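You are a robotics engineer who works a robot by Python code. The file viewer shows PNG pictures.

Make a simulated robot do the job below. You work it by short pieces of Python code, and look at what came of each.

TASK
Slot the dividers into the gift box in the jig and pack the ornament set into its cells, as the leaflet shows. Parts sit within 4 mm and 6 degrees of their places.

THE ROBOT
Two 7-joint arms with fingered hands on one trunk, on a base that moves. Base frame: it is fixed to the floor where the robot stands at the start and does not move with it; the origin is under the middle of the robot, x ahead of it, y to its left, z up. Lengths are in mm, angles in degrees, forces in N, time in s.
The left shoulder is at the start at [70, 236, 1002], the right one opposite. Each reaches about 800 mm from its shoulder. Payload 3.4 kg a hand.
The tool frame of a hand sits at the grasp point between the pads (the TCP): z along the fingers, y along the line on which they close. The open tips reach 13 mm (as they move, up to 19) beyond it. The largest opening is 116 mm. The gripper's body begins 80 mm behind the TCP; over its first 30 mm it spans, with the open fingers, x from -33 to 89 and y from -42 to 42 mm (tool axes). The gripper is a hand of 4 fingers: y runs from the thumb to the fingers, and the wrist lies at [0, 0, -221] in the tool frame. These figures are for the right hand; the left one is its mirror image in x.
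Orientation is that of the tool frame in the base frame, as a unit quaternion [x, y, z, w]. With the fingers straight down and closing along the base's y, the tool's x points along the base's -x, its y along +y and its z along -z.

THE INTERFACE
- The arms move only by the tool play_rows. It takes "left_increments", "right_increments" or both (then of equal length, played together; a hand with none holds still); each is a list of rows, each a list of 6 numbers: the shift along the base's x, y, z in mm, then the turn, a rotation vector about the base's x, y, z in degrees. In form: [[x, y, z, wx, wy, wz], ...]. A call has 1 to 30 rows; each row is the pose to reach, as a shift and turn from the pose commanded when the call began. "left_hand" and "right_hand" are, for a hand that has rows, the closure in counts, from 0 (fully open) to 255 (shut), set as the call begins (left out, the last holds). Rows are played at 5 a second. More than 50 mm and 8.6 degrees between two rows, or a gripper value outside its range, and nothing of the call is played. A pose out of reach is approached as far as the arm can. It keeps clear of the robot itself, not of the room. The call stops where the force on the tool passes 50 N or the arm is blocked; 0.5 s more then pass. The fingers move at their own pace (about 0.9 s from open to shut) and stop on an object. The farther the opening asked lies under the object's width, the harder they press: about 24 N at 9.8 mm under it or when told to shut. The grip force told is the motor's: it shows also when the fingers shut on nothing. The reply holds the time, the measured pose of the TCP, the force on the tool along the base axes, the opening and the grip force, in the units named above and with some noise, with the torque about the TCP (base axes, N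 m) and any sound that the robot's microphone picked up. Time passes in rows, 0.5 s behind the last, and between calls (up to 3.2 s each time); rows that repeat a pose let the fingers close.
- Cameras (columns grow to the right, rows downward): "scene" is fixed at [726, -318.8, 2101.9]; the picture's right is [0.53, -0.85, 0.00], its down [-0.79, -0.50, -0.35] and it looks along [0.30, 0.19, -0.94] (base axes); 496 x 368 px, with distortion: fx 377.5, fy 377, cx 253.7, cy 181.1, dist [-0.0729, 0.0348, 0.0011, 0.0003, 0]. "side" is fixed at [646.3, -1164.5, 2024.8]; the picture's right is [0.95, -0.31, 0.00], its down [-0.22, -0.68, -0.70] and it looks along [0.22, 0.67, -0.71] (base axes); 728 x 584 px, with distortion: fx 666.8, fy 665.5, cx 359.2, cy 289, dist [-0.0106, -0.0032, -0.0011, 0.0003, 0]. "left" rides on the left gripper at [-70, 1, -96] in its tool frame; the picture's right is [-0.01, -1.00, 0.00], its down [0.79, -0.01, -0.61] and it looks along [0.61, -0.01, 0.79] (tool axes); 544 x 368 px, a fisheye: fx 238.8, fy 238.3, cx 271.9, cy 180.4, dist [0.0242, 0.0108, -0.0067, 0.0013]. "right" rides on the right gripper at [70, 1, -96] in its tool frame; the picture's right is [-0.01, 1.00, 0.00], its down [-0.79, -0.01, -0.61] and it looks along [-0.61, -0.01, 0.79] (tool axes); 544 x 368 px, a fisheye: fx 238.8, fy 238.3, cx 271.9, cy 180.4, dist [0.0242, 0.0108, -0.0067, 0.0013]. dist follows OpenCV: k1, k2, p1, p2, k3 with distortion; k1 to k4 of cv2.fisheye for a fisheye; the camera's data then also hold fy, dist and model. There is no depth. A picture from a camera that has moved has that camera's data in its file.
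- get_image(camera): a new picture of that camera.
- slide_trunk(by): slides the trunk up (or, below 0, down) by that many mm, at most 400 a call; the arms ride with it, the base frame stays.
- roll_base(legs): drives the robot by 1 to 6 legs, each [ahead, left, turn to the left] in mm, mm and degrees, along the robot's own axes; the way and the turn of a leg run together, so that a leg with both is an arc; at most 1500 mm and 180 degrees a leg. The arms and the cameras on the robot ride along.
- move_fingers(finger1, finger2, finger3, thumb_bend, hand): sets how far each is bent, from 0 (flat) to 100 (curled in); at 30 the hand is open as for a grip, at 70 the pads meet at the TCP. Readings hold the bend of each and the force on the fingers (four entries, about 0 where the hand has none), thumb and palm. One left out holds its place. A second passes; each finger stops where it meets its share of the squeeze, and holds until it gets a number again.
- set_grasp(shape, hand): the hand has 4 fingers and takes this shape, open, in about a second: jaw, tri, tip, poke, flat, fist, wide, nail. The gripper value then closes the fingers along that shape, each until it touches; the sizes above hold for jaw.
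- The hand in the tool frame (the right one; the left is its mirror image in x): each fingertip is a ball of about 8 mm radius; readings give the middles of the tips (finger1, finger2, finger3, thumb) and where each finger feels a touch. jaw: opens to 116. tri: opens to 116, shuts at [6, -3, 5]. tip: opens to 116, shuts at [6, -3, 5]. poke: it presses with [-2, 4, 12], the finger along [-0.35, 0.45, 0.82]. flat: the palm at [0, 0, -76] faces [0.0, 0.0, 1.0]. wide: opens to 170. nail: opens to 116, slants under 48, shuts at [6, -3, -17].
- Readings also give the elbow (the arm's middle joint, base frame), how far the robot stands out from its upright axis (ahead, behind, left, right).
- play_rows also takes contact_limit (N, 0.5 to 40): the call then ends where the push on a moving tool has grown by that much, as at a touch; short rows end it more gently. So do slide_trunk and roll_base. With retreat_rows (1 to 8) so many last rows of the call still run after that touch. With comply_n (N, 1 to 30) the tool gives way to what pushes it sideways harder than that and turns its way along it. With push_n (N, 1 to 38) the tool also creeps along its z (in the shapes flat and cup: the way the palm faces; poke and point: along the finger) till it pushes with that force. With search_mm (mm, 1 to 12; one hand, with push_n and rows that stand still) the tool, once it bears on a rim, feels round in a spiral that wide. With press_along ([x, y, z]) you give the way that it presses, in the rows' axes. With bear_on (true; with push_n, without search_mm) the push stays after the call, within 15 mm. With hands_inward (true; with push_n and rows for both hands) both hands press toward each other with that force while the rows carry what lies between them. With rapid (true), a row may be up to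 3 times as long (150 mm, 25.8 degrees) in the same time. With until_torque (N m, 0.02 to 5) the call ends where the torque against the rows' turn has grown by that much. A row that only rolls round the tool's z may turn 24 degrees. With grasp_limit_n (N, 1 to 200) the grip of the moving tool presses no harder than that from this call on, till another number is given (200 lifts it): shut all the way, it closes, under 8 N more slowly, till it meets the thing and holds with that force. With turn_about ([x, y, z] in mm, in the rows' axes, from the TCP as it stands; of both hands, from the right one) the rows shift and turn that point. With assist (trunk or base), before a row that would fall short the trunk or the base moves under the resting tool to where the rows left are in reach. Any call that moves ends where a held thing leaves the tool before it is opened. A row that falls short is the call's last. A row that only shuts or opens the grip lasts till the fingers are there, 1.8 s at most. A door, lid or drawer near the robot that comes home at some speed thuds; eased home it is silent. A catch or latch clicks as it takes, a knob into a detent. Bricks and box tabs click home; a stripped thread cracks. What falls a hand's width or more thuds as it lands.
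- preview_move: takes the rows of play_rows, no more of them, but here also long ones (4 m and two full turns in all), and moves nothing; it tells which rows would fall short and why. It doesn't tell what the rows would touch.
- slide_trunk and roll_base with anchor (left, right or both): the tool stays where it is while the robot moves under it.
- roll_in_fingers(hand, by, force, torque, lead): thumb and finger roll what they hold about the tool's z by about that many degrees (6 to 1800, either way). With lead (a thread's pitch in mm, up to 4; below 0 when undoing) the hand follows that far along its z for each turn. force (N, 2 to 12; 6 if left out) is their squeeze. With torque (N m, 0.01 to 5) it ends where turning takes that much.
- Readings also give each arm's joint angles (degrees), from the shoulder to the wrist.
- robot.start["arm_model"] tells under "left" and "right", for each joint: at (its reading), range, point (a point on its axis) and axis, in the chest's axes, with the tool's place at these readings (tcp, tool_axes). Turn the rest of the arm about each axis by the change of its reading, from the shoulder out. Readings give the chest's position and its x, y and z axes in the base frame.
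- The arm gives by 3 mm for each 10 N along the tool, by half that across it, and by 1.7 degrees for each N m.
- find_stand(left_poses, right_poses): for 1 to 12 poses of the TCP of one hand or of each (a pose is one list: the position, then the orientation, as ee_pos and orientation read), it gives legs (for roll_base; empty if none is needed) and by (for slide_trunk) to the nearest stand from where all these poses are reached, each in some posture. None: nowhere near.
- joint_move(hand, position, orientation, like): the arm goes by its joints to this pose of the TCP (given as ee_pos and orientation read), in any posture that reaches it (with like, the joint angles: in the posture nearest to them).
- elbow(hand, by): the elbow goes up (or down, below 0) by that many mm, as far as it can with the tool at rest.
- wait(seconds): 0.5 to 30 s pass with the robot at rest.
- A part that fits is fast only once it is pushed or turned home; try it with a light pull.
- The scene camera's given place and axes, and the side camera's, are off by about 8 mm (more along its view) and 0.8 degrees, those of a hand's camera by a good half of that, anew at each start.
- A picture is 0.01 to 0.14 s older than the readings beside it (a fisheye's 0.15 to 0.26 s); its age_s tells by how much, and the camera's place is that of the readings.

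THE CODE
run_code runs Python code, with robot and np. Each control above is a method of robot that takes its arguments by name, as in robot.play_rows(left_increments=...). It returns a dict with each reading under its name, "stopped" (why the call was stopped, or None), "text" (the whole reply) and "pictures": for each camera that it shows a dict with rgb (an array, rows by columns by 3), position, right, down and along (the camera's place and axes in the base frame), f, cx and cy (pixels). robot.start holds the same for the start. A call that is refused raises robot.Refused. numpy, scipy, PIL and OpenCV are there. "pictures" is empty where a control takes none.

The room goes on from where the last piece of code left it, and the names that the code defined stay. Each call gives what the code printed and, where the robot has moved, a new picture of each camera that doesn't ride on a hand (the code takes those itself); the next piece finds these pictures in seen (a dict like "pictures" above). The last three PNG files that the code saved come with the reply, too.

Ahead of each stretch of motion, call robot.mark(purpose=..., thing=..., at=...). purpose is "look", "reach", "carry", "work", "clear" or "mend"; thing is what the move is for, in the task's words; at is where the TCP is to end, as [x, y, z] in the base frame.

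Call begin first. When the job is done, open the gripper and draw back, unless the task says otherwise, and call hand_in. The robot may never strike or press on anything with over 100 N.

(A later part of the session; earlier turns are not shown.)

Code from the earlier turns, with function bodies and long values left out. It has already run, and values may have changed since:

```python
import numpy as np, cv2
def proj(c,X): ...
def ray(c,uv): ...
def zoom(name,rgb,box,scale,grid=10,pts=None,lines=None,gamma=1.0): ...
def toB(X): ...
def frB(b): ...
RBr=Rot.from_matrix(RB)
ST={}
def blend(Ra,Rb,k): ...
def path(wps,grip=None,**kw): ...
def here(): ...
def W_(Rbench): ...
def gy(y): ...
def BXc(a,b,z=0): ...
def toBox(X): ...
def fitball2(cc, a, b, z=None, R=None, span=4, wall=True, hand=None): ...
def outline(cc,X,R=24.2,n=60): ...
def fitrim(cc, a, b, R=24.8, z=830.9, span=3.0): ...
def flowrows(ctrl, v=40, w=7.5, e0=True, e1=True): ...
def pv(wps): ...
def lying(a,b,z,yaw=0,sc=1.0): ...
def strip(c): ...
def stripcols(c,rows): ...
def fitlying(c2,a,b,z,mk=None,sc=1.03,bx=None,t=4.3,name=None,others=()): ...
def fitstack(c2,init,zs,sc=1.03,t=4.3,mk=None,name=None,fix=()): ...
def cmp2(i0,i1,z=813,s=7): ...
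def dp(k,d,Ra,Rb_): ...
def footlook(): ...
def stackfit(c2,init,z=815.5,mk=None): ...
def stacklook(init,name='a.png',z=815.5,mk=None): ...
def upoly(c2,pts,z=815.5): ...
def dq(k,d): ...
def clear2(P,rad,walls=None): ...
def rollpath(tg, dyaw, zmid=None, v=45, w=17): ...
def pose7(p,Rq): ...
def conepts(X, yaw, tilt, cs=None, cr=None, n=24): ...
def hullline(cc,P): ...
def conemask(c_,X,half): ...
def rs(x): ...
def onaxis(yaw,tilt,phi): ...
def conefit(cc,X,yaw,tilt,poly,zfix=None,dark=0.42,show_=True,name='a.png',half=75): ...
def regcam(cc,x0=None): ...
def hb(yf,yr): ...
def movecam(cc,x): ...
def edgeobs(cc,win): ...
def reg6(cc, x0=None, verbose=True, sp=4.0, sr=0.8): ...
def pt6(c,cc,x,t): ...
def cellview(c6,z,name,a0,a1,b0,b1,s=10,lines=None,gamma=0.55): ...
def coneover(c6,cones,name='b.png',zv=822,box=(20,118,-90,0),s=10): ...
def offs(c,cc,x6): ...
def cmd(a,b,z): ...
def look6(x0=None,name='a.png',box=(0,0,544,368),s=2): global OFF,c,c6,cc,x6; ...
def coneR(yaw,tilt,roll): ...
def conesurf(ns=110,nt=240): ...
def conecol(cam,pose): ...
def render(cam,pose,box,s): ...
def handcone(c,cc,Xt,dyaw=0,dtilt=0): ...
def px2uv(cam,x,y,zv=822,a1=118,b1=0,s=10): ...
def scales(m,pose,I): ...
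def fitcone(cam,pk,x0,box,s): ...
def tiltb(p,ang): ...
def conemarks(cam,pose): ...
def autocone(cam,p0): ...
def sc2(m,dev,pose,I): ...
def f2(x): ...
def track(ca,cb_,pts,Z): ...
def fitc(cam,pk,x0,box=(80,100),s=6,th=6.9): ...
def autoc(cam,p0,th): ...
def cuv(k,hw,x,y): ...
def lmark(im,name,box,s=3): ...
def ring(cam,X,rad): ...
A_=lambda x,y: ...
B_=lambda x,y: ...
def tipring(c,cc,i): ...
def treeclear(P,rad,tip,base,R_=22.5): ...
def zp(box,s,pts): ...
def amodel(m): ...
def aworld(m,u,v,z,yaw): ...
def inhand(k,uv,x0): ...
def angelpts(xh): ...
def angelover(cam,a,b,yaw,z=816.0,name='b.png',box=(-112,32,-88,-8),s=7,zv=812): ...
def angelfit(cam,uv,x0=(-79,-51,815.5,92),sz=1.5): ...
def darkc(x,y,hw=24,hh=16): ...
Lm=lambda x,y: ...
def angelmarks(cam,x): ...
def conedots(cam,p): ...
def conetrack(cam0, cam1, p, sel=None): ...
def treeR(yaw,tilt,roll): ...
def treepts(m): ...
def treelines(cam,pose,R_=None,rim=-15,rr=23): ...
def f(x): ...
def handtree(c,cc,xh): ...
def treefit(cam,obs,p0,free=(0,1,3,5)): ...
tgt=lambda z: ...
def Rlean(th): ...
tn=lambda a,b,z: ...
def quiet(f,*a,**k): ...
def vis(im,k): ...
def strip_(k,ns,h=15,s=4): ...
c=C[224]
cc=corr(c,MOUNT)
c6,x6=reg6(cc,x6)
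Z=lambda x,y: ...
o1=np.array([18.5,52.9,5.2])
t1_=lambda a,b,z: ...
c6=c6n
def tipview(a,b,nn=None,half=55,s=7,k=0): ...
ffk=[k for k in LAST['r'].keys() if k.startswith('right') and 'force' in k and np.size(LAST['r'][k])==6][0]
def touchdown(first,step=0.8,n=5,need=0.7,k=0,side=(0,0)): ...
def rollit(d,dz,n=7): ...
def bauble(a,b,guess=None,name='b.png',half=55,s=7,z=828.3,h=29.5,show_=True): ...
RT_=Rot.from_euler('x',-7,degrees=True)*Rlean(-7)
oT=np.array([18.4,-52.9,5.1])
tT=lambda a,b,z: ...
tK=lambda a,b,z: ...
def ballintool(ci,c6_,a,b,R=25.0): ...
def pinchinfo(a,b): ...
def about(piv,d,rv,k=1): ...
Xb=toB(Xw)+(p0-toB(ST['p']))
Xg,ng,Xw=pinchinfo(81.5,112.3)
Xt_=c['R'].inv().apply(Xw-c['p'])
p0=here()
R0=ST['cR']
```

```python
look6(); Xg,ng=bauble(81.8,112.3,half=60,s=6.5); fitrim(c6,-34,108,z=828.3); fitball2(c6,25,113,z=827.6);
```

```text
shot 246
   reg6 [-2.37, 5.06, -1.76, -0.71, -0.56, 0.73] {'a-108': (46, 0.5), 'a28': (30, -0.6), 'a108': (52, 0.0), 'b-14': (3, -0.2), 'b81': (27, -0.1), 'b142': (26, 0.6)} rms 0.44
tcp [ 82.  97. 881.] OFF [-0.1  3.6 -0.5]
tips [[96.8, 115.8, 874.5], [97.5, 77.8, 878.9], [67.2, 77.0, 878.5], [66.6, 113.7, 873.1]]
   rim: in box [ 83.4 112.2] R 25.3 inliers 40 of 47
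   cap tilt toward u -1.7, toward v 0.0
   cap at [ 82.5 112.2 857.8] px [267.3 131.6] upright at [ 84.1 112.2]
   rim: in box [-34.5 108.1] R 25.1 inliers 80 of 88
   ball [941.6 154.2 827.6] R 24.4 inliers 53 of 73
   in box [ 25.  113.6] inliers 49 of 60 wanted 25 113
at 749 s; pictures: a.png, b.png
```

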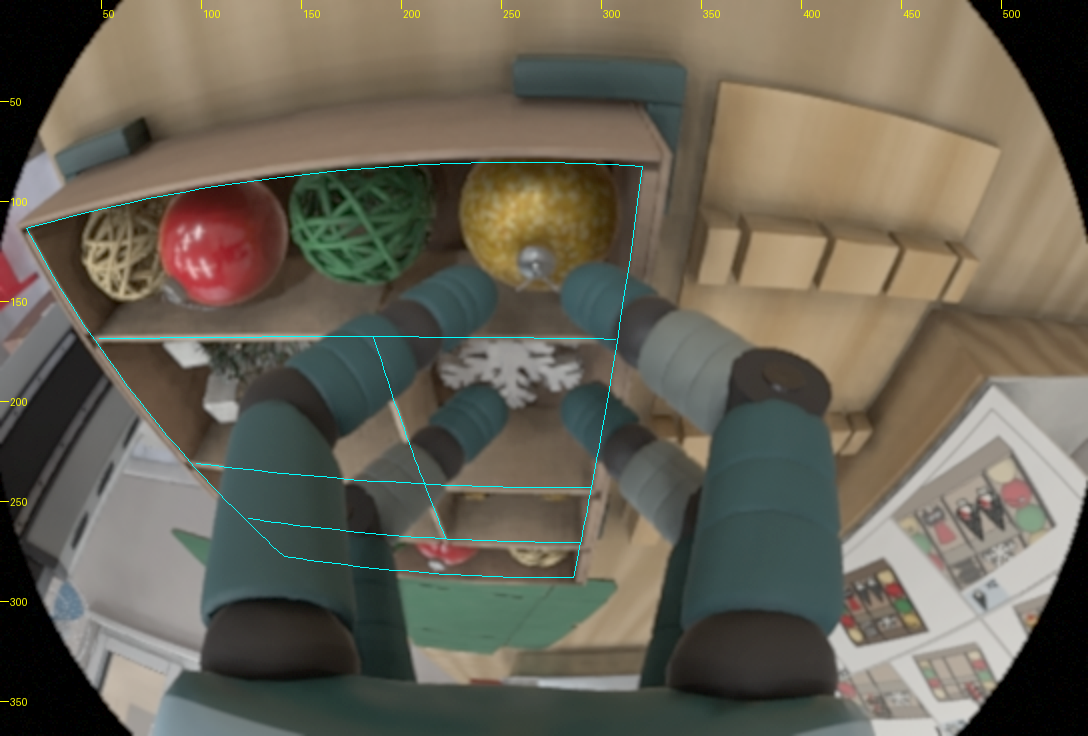

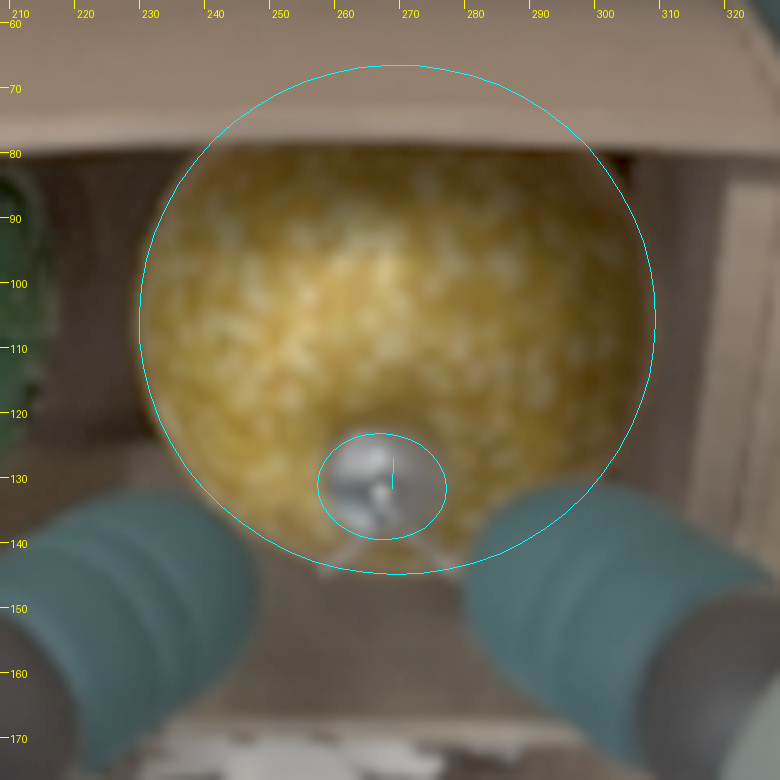

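```python
p0=here(); R0=ST['cR']; R1=W_(RT_); hv=tT(-44.3,104.3,872)
robot.mark(purpose='mend',thing='red bauble',at=[float(v) for v in frB(tT(-44.3,104.3,862))])
wps=flowrows([(p0+[-20,0,10],blend(R0,R1,0.3)),(hv+[8,0,12],R1),(hv,R1)],v=20,w=4)
for p_,Rw in wps: print([np.round((RBr.inv()*Rw).apply(t)+toBox(p_)+[1.2,1.8,-2.2]).tolist() for t in (o1,oT)])
r=path(wps,grip=gy(53))
```

```text
[[130.0, 113.0, 875.0], [24.0, 112.0, 875.0]]
[[116.0, 113.0, 881.0], [10.0, 111.0, 879.0]]
[[97.0, 110.0, 889.0], [-9.0, 109.0, 882.0]]
[[78.0, 108.0, 892.0], [-28.0, 106.0, 882.0]]
[[65.0, 106.0, 889.0], [-40.0, 104.0, 876.0]]
[[61.0, 106.0, 885.0], [-44.0, 104.0, 872.0]]
t 750.9 stop None | est [922.8 125.5 887.8] [-90.1, 6.98, -6.85] meas [922.7 125.2 887.8] F [-0.1 -0.1 -0.7] M [0.03, 0.01, -0.01] gap 91.8 grip 0.0 ff [0.0, 0.0, 0.0, 0.0, 0.0, 0.1]
   tips [[18.1, 53.8, 5.4], [-19.6, 53.2, 5.7], [-18.7, -51.5, 4.8], [18.2, -53.2, 4.9]] q [69.2, 43.6, -67.9, 92.6, 68.2, -104.6, 89.7] chest 1139.9 base [387.2 -71.9] 46.0
at 751 s; pictures: scene, side
```

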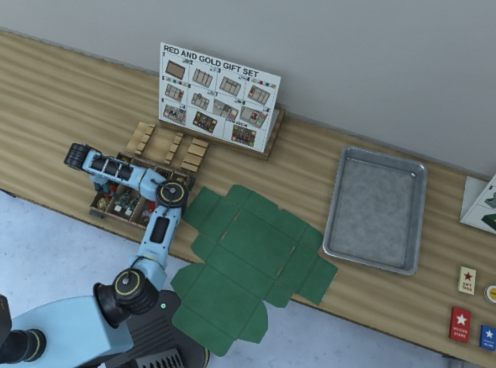

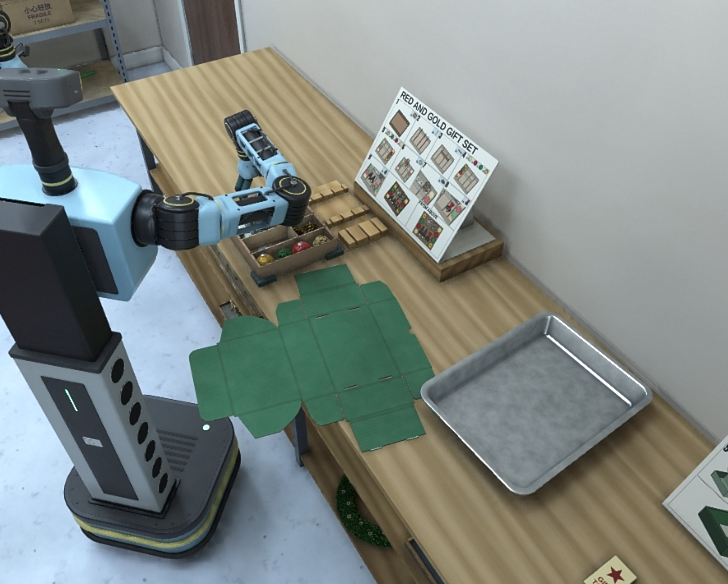

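```python
look6(np.array([1,2,-1.5,-0.3,0,0])); Xr_,nr=bauble(-34,108.4,guess=proj(c6,frB([BXc(-44,104,855)]))[0]); Xg,ng=bauble(83,112.3,name='c.png'); fitball2(c6,-82,110.4,z=827.6);
Xw,n_=ballintool(c,c6,-34,108.4); print('thumb-ball',toB(c['p']+c['R'].apply(c['tips'][3])-Xw).round(1))
```

```text
shot 247
   reg6 [-0.71, 1.37, -0.0, -0.14, -0.11, 0.35] {'a-108': (33, -0.1), 'a28': (62, 0.5), 'a108': (46, -0.2), 'b-14': (27, 0.0), 'b81': (23, -0.0), 'b142': (34, -0.0)} rms 0.21
tcp [  6.2  86.2 888. ] OFF [-0.1  0.9  0.2]
tips [[60.1, 104.6, 887.1], [59.7, 67.1, 891.3], [-44.3, 66.1, 879.3], [-46.1, 102.7, 874.5]]
   rim: in box [-34.3 107.7] R 25.0 inliers 83 of 91
   cap tilt toward u -20.3, toward v -9.1
   cap at [-44.5 103.1 855.6] px [171.5 128.7] upright at [-25.5 111.7]
   rim: in box [ 83.3 112. ] R 25.0 inliers 84 of 89
   cap tilt toward u -2.6, toward v -0.3
   cap at [ 81.9 111.8 857.8] px [384.3 108. ] upright at [ 84.4 112.1]
   ball [834.5 151.4 827.6] R 24.3 inliers 40 of 72
   in box [-82.1 110.8] inliers 40 of 65 wanted -82 110.4
thumb-ball [-11.7  -5.1  46.3]
at 751 s; pictures: a.png, b.png, c.png
```

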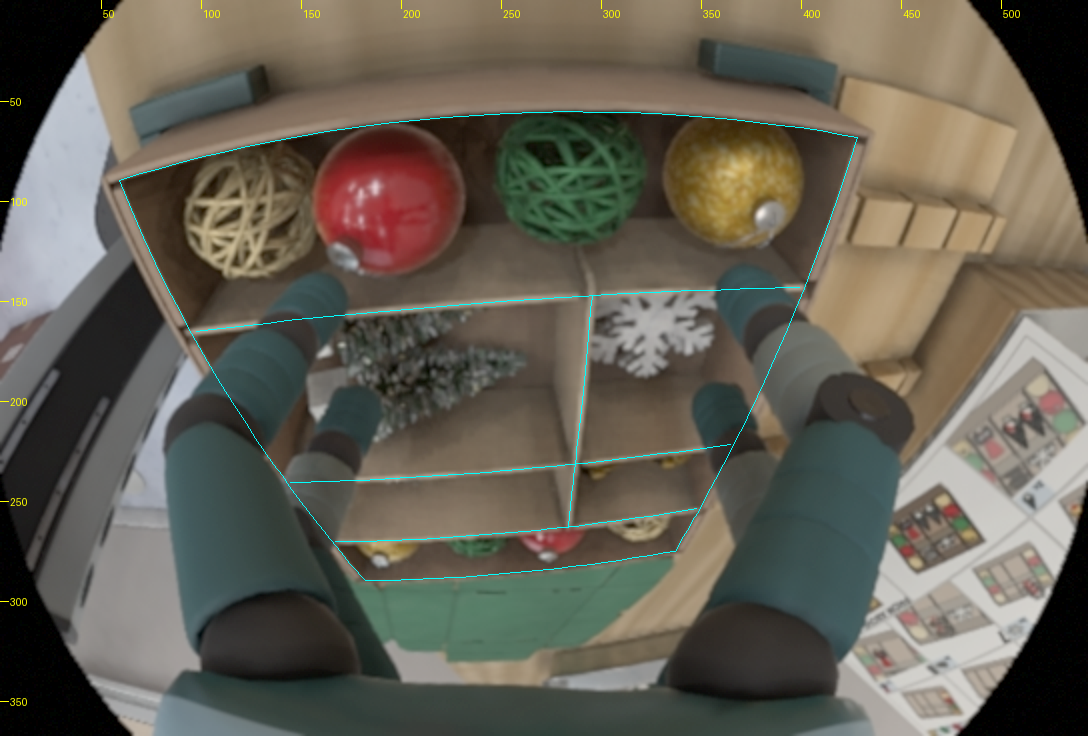

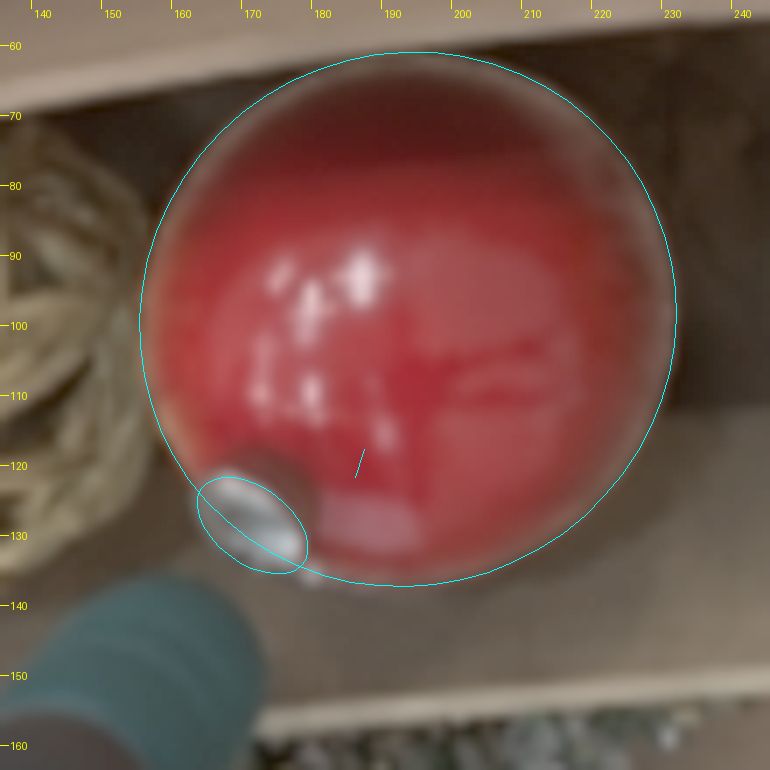

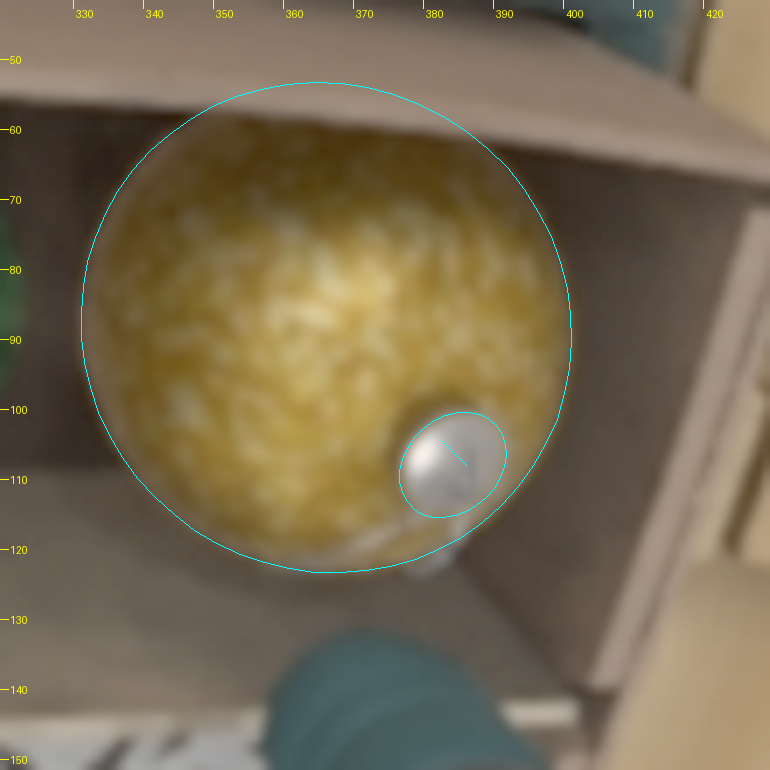

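```python
p0=here(); d=np.array([0.4,0.2,-11.3])
r=path([(p0+d*f,ST['cR']) for f in ([0.7,0.7,0.35],[1,1,0.75],[1,1,0.95],[1,1,1])],quiet=True); print(np.round(r[ffk],1),r.get('right_touch'))
if max(r[ffk])<0.7: r=touchdown(1.0,step=0.9,n=4)
```

```text
[0.  0.1 0.1 0.  0.4 0. ] [None, None, None, [19.7, -51.7, 12.3]]
876.3 [0.  0.  0.1 0.1 0.3 0. ] [None, None, None, [20.5, -51.0, 13.0]]
875.1 [0.  0.  0.1 0.  0.9 0. ] [None, None, None, [20.6, -51.4, 11.2]]
at 753 s; pictures: scene, side
```

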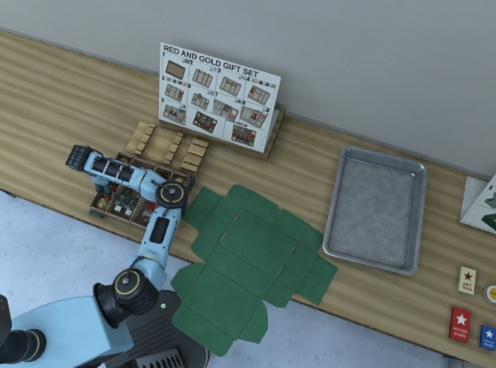

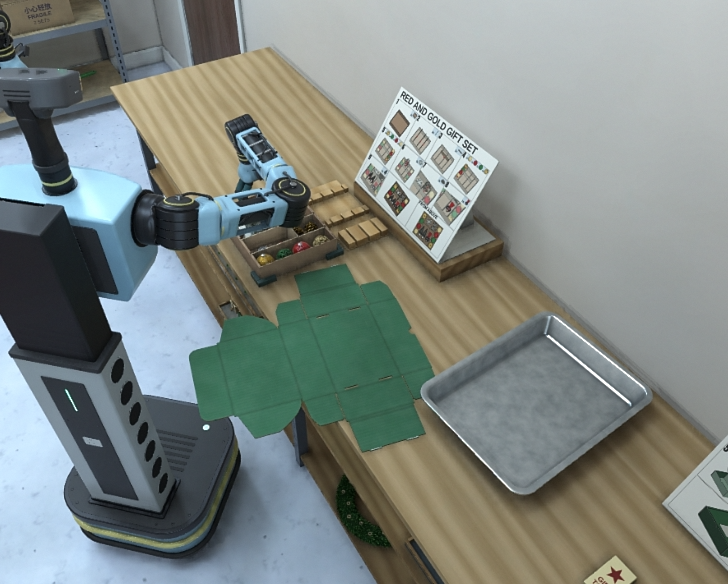

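```python
look6(); X=tipview(-34.3,107.7,(-25.2,111.7),k=3)
```

```text
shot 248
   reg6 [-1.69, 1.05, -1.56, -0.25, -0.08, 0.4] {'a-108': (20, -0.0), 'a28': (62, 0.4), 'a108': (43, -0.3), 'b-14': (30, -0.2), 'b81': (24, 0.1), 'b142': (29, 0.1)} rms 0.31
tcp [  4.9  87.  874. ] OFF [-1.2  1.3 -1.1]
tips [[58.9, 105.3, 872.9], [58.5, 67.8, 877.2], [-45.6, 66.9, 865.3], [-46.9, 104.4, 861.0]]
   rim: in box [-34.2 108.4] R 24.9 inliers 73 of 84
   tilt by rolling [-20.6  -7.6] tip over cap -2.4 off [-0.3  0.8 -0. ]
at 753 s; pictures: a.png, b.png
```

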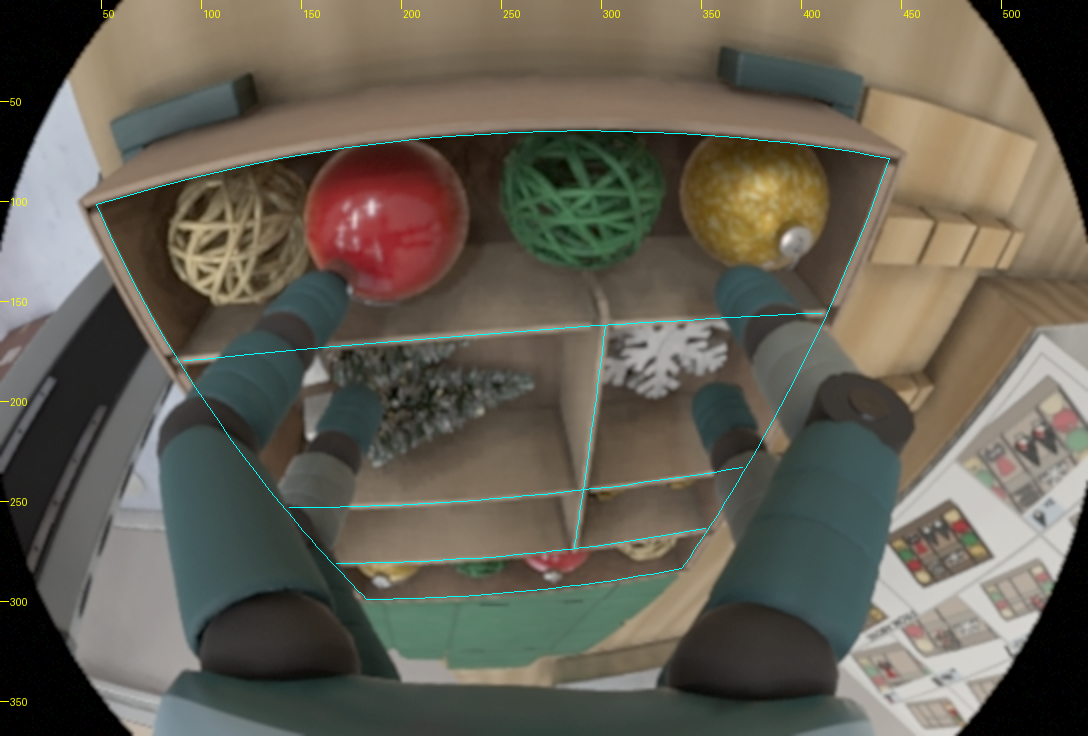

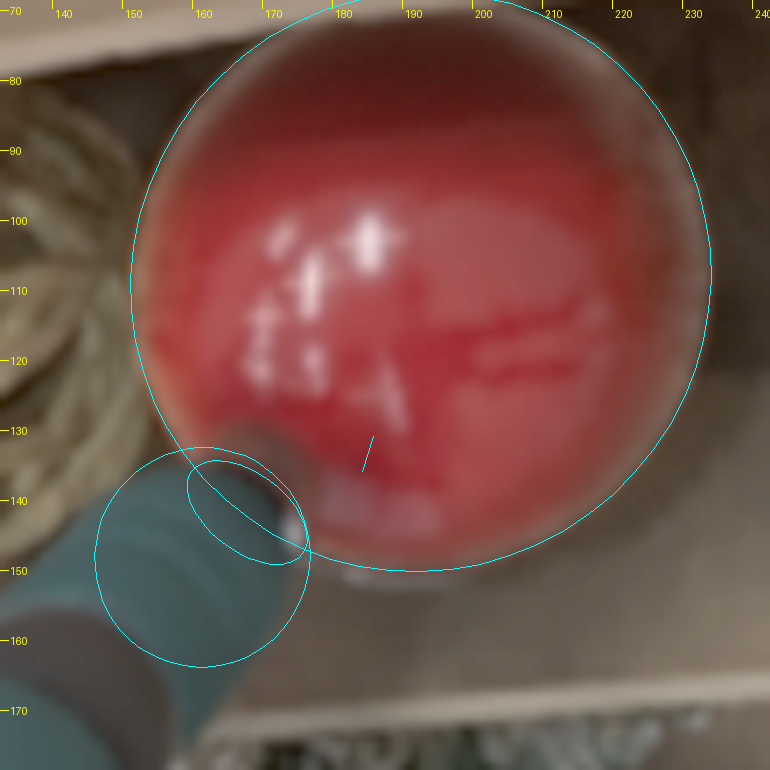

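```python
r=rollit((17.2,7.2),1.7,n=9)
```

```text
[0.2 0.  0.1 0.  2.6 0.1] [None, None, None, [20.2, -53.1, 10.3]] None
at 755 s; pictures: scene, side
```

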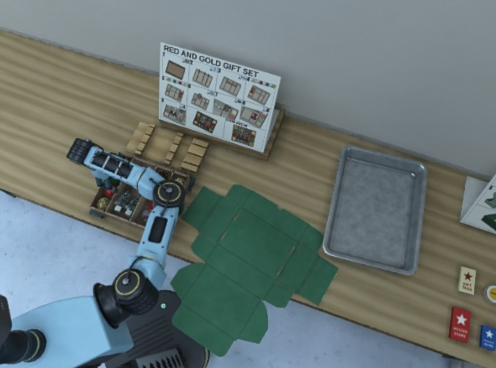

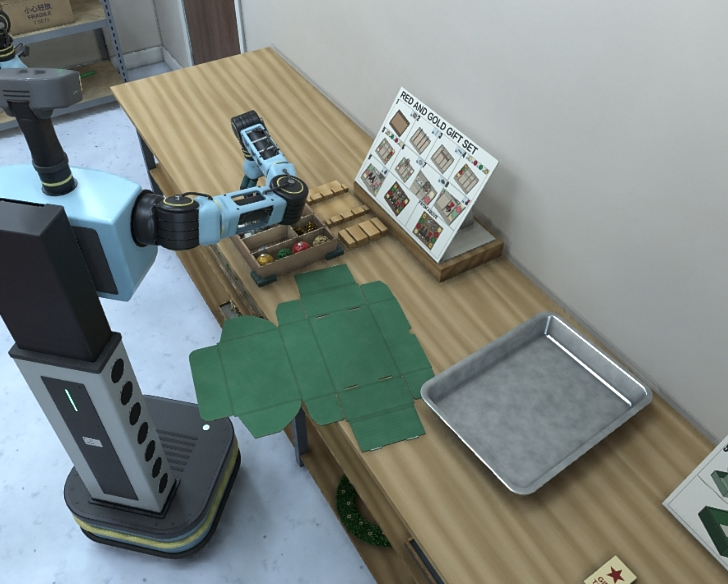

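```python
look6(); X=tipview(-26.3,112,(-25.2,111.8),k=3)
```

```text
shot 249
   reg6 [-1.49, 0.47, -1.68, -0.21, 0.03, 0.41] {'a-108': (19, 0.1), 'a28': (44, 0.2), 'a108': (48, -0.2), 'b-14': (16, -0.2), 'b81': (30, 0.1), 'b142': (29, 0.1)} rms 0.34
tcp [ 22.9  93.7 875.6] OFF [-0.6  0.5 -0.9]
tips [[76.9, 112.0, 874.3], [76.5, 74.5, 878.5], [-27.6, 73.6, 867.2], [-28.3, 111.1, 861.7]]
   rim: in box [-26.2 111.3] R 25.0 inliers 65 of 69
   tilt by rolling [-2.3 -1.2] tip over cap -4.2 off [-0.7  0.5 -0. ]
at 755 s; pictures: a.png, b.png
```

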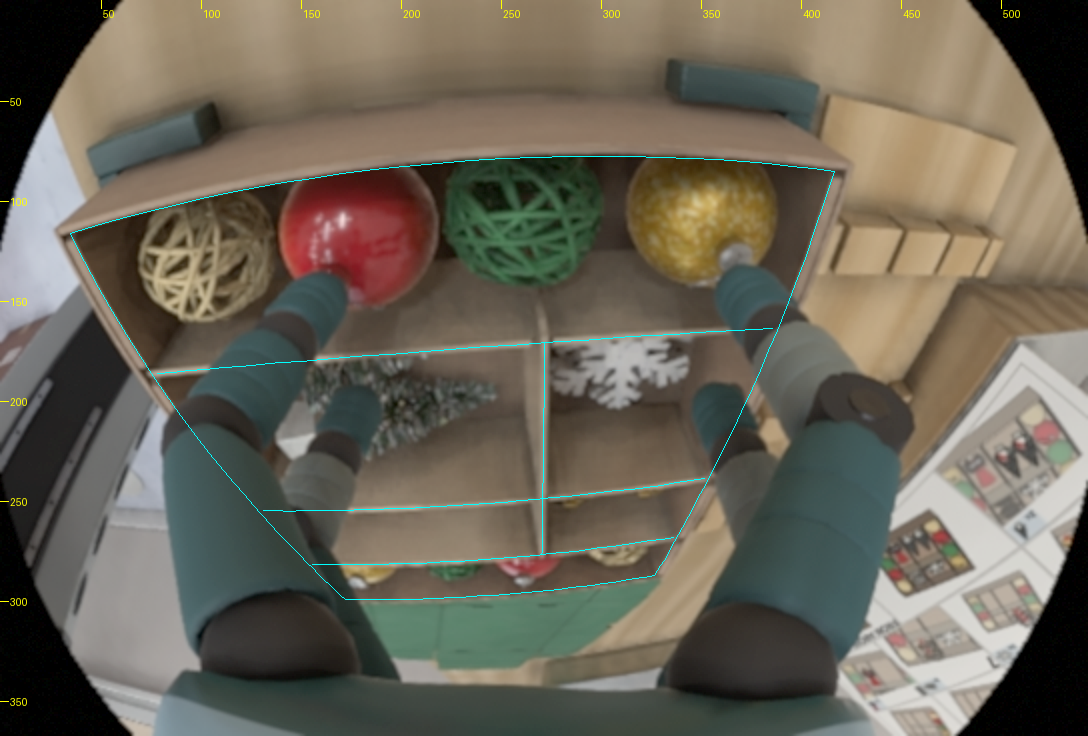

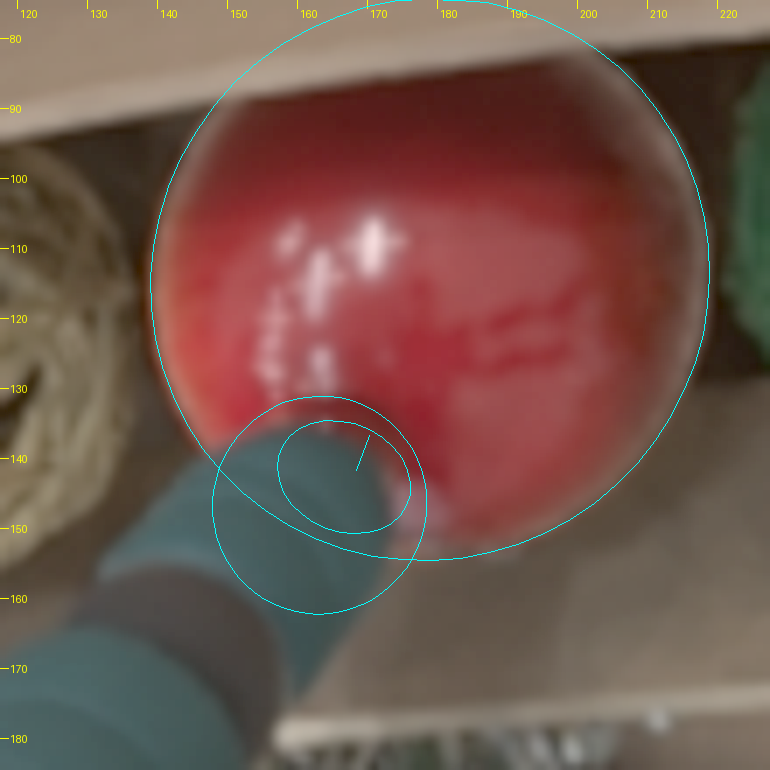

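```python
p0=here(); d=np.array([0.3,1.0,0.6])
robot.mark(purpose='clear',thing='red bauble',at=[float(v) for v in frB(p0+[0,0,16])])
r=path([(p0+q,ST['cR']) for q in (d,d+[0,0,0.5],d+[0,0,1.2],d+[0,0,2.2],d+[0,0,4.5],d+[0,0,10],d+[0,0,15])])
```

```text
t 757.0 stop None | est [940.7 134.5 892.7] [-90.21, 6.87, -6.84] meas [940.8 134.3 892.9] F [-0.5  0.1  0.2] M [0.02, -0.01, 0.0] gap 90.1 grip 0.1 ff [0.1, 0.0, 0.1, 0.1, 0.1, 0.0]
   tips [[18.1, 53.8, 5.4], [-19.6, 53.2, 5.7], [-18.7, -51.5, 4.8], [19.1, -52.9, 5.4]] q [70.5, 41.6, -67.4, 86.9, 67.3, -104.5, 85.9] chest 1139.9 base [387.2 -71.9] 46.0
at 757 s; pictures: scene, side
```

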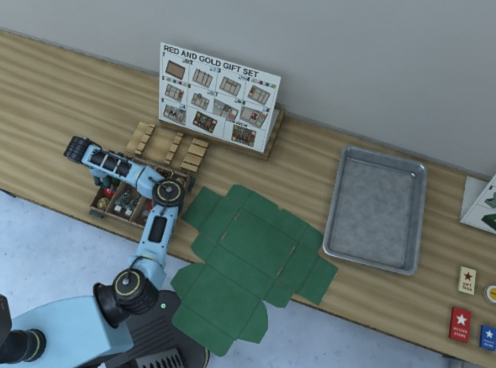

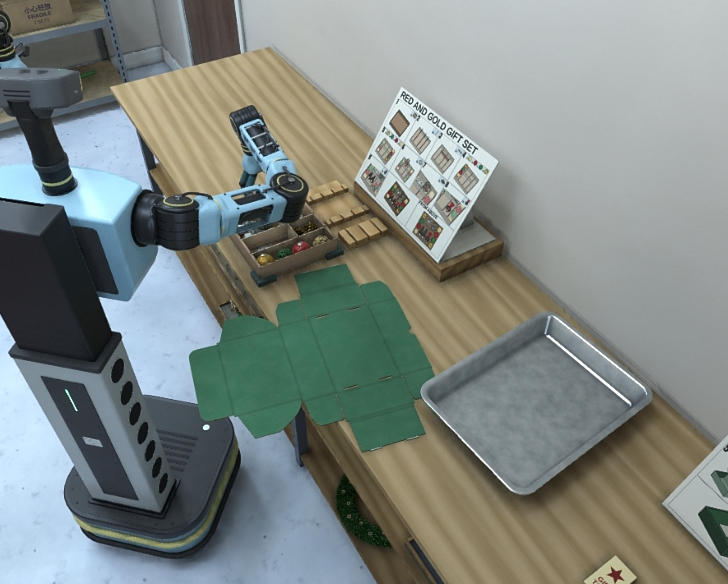

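```python
look6(); Xr_,nr=bauble(-26,112); Xg,ng=bauble(83,112.3,name='c.png'); fitball2(c6,25,113,z=827.6); fitball2(c6,-82,110.4,z=827.6);
```

```text
shot 250
   reg6 [-2.07, 1.92, -4.41, -0.25, -0.18, 0.48] {'a-108': (17, -0.0), 'a28': (51, 0.3), 'a108': (51, -0.2), 'b-14': (30, -0.1), 'b81': (26, 0.1), 'b142': (30, 0.0)} rms 0.2
tcp [ 23.   95.6 888.6] OFF [-1.   1.5 -3.7]
tips [[77.0, 113.9, 887.7], [76.6, 76.4, 891.9], [-27.4, 75.4, 879.9], [-28.9, 112.8, 874.5]]
   rim: in box [-26.1 111.6] R 25.0 inliers 69 of 76
   cap tilt toward u -3.9, toward v -1.5
   cap at [-28.1 110.8 857.7] px [170.9 132.5] upright at [-24.3 112.2]
   rim: in box [ 83.2 112.2] R 25.1 inliers 76 of 84
   cap tilt toward u -2.3, toward v -0.7
   cap at [ 82.1 111.8 857.8] px [357.  120.3] upright at [ 84.2 112.5]
   ball [941.5 153.5 827.6] R 24.3 inliers 58 of 73
   in box [ 24.9 113. ] inliers 56 of 65 wanted 25 113
   ball [834.5 151.8 827.6] R 24.6 inliers 31 of 63
   in box [-82.5 110.8] inliers 32 of 55 wanted -82 110.4
at 757 s; pictures: a.png, b.png, c.png
```

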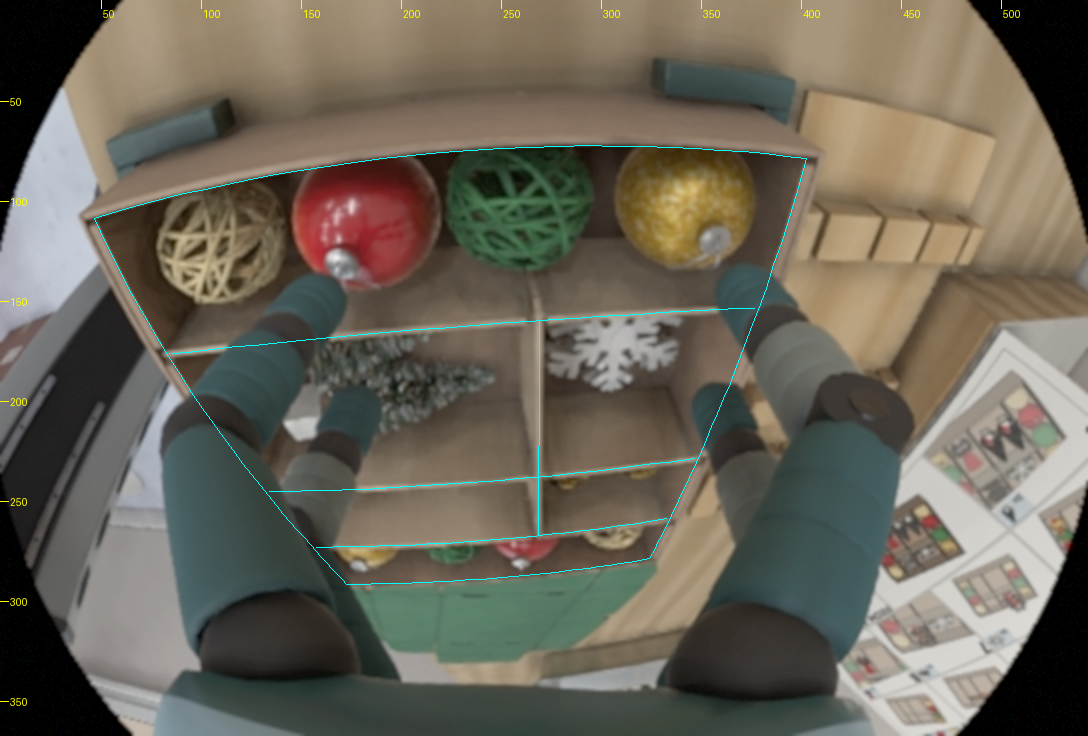

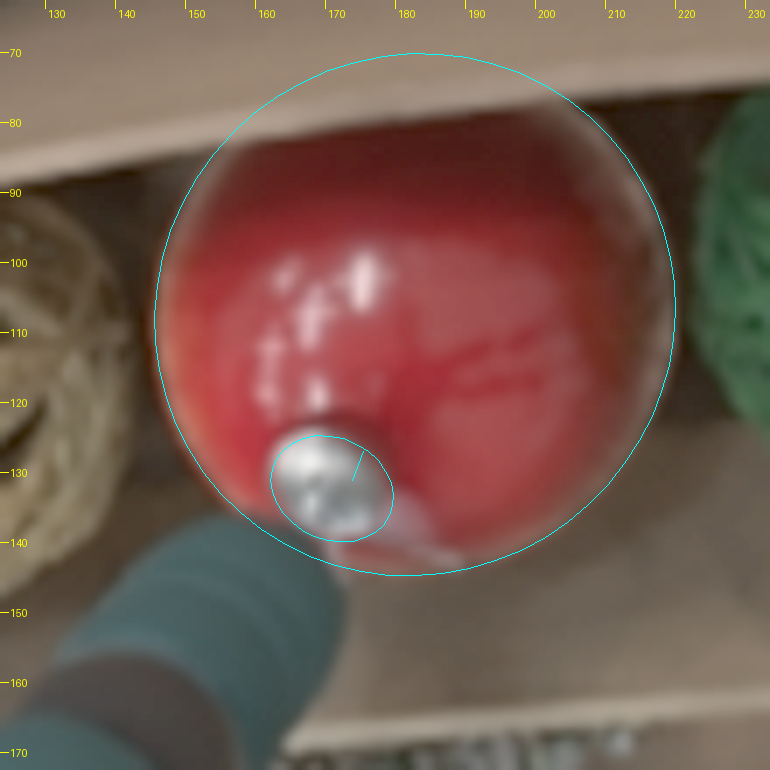

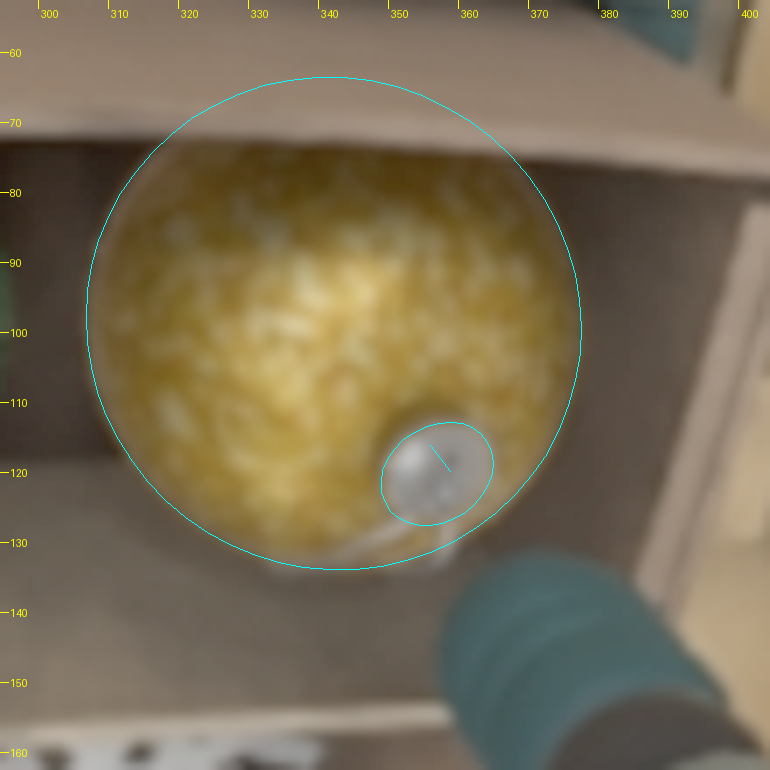

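```python
cp=toB(c6['position']); d_=toB(ray(c6,np.array([[260.0,281.7]])))[0]; print('right red cap about',toBox(cp+d_*(857-cp[2])/d_[2]))
p0=here(); R0=ST['cR']; hv=tT(16,-112.4,877)
robot.mark(purpose='mend',thing='red bauble',at=[float(v) for v in frB(tT(16,-112.4,862))])
wps=flowrows([(p0+[5,-20,14],R0),(hv+[-5,25,18],R0),(hv,R0)],v=36,w=4)
for p_,Rw in wps: print(np.round((RBr.inv()*Rw).apply(oT)+toBox(p_)+[0,1.5,-2.2]).tolist(),end=' ')
pv(wps); r=path(wps)
```

```text
right red cap about [  17.  -116.1  857. ]
[-26.0, 103.0, 882.0] [-21.0, 79.0, 887.0] [-15.0, 47.0, 891.0] [-9.0, 15.0, 893.0] [-3.0, -18.0, 893.0] [3.0, -50.0, 892.0] [9.0, -82.0, 888.0] [13.0, -104.0, 882.0] [15.0, -112.0, 877.0] 9 every row is in reach
t 759.3 stop None | est [983.6 -90.9 893.6] [-90.21, 6.83, -6.77] meas [983.8 -91.  893.9] F [-0.1  0.2  0. ] M [0.0, 0.0, 0.0] gap 90.1 grip 0.1 ff [0.0, 0.1, 0.0, 0.0, 0.0, 0.2]
   tips [[18.1, 53.8, 5.4], [-19.6, 53.2, 5.7], [-18.7, -51.5, 4.8], [19.1, -52.9, 5.4]] q [56.8, 87.4, -60.9, 112.7, 78.4, -91.0, 71.1] chest 1140.5 base [387.2 -71.9] 46.0
at 759 s; pictures: scene, side
```

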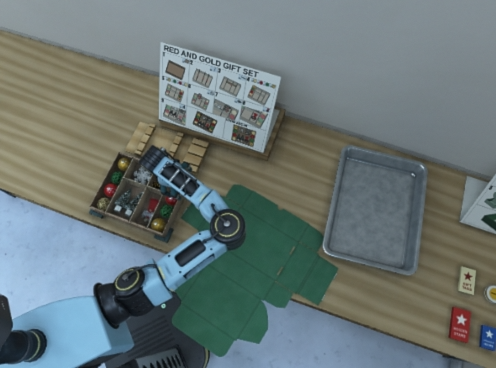

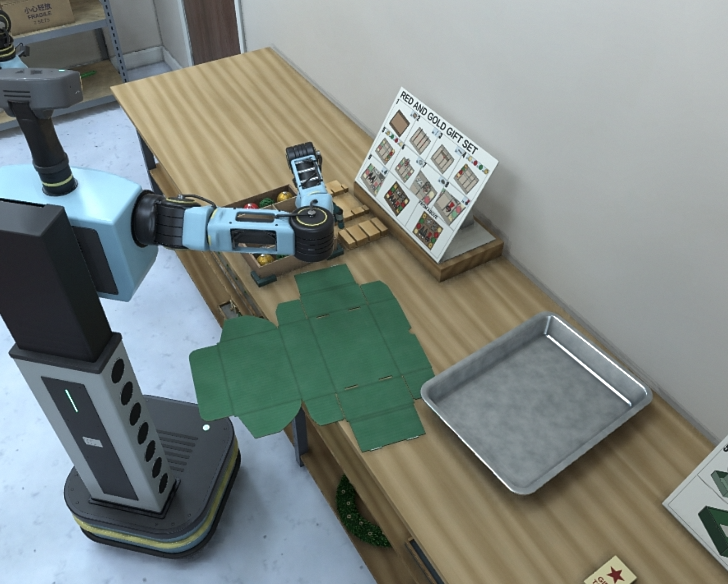

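```python
look6(np.zeros(6))
L=[outline(c6,BXc(a,-112.4,828.3),25) for a in (-82,-27.3,27.3,82)]
zoom('b.png',c['rgb'],(30,0,430,220),3.2,grid=50,gamma=0.6,lines=L)
```

```text
shot 251
   reg6 [2.07, 1.57, 0.45, -0.12, -0.14, 0.47] {'a-108': (13, -0.1), 'a28': (15, 0.0), 'a108': (25, -0.0), 'b-142': (11, 0.2), 'b-81': (43, -0.2)} rms 0.12
tcp [  70.  -129.9  894.2] OFF [3.2 1.3 1. ]
tips [[124.0, -111.6, 893.2], [123.6, -149.1, 897.4], [19.6, -150.0, 885.5], [18.1, -112.6, 880.2]]
at 759 s; pictures: a.png, b.png
```

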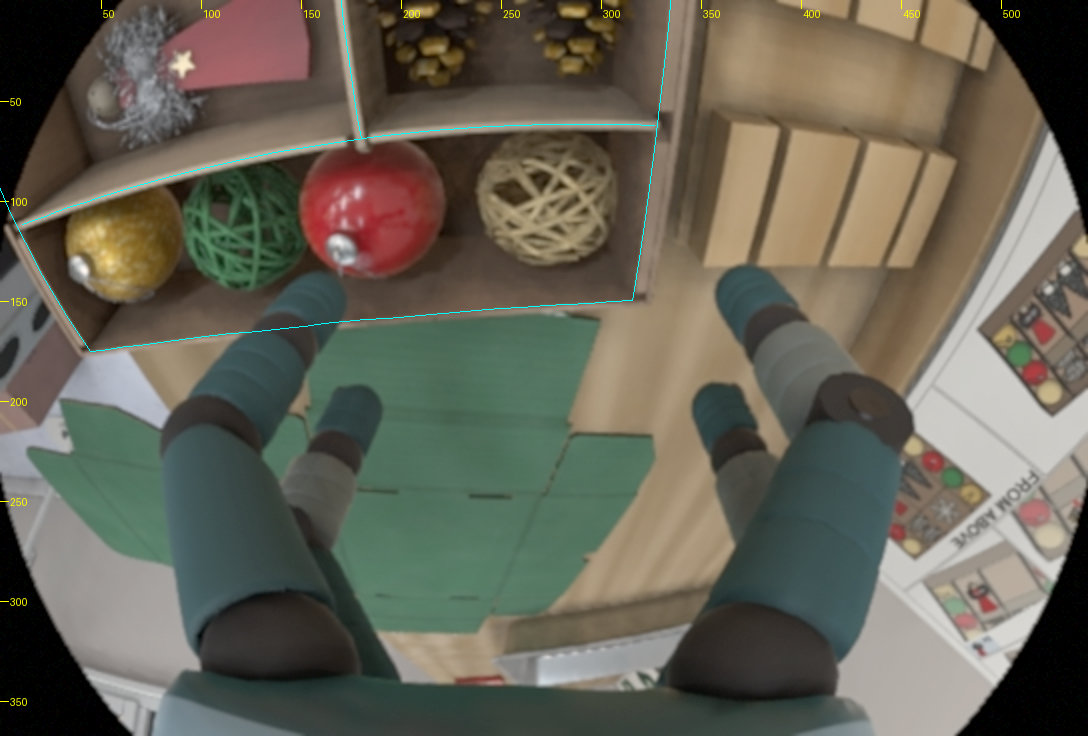

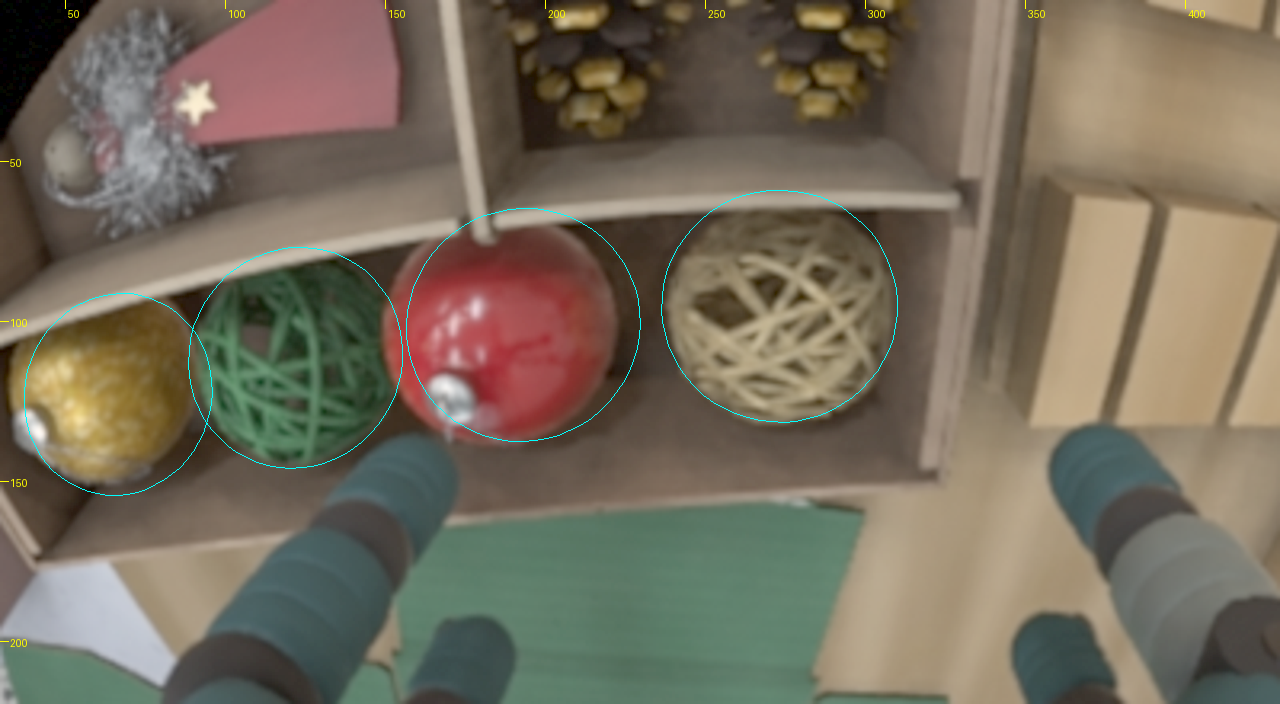

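```python
print(toBox(toB(c6['position'])))
Xr_,nr=bauble(22,-112.4,guess=(170.5,124)); Xg,ng=bauble(-83,-109,guess=(39.5,134),name='c.png',half=38,s=10); fitball2(c6,-27,-112.4,z=827.6); fitball2(c6,82,-112.4,z=827.6);
Xw,n_=ballintool(c,c6,22,-112.4); print('thumb-ball',toB(c['p']+c['R'].apply(c['tips'][3])-Xw).round(1))
cellview(c6,822,'a.png',-112,112,-145,-10,s=6)
```

```text
[ 62.1 -45.2 979.6]
   rim: in box [  22.  -112.6] R 25.1 inliers 85 of 90
   cap tilt toward u -7.6, toward v -0.4
   cap at [  18.1 -112.8  857.5] px [171.1 124.8] upright at [  25.3 -112.4]
   rim: in box [ -84.2 -107.6] R 25.2 inliers 54 of 66
   cap tilt toward u -1.6, toward v 9.7
   cap at [ -85.  -102.6  857.4] px [ 38.9 134.1] upright at [ -83.5 -111.8]
   ball [890.3 -71.9 827.6] R 24.3 inliers 57 of 87
   in box [ -26.5 -112.6] inliers 51 of 70 wanted -27 -112.4
   ball [999.3 -74.5 827.6] R 24.5 inliers 37 of 58
   in box [  82.5 -114.7] inliers 28 of 39 wanted 82 -112.4
thumb-ball [-3.9 -0.2 51.5]
at 759 s; pictures: b.png, c.png, a.png
```

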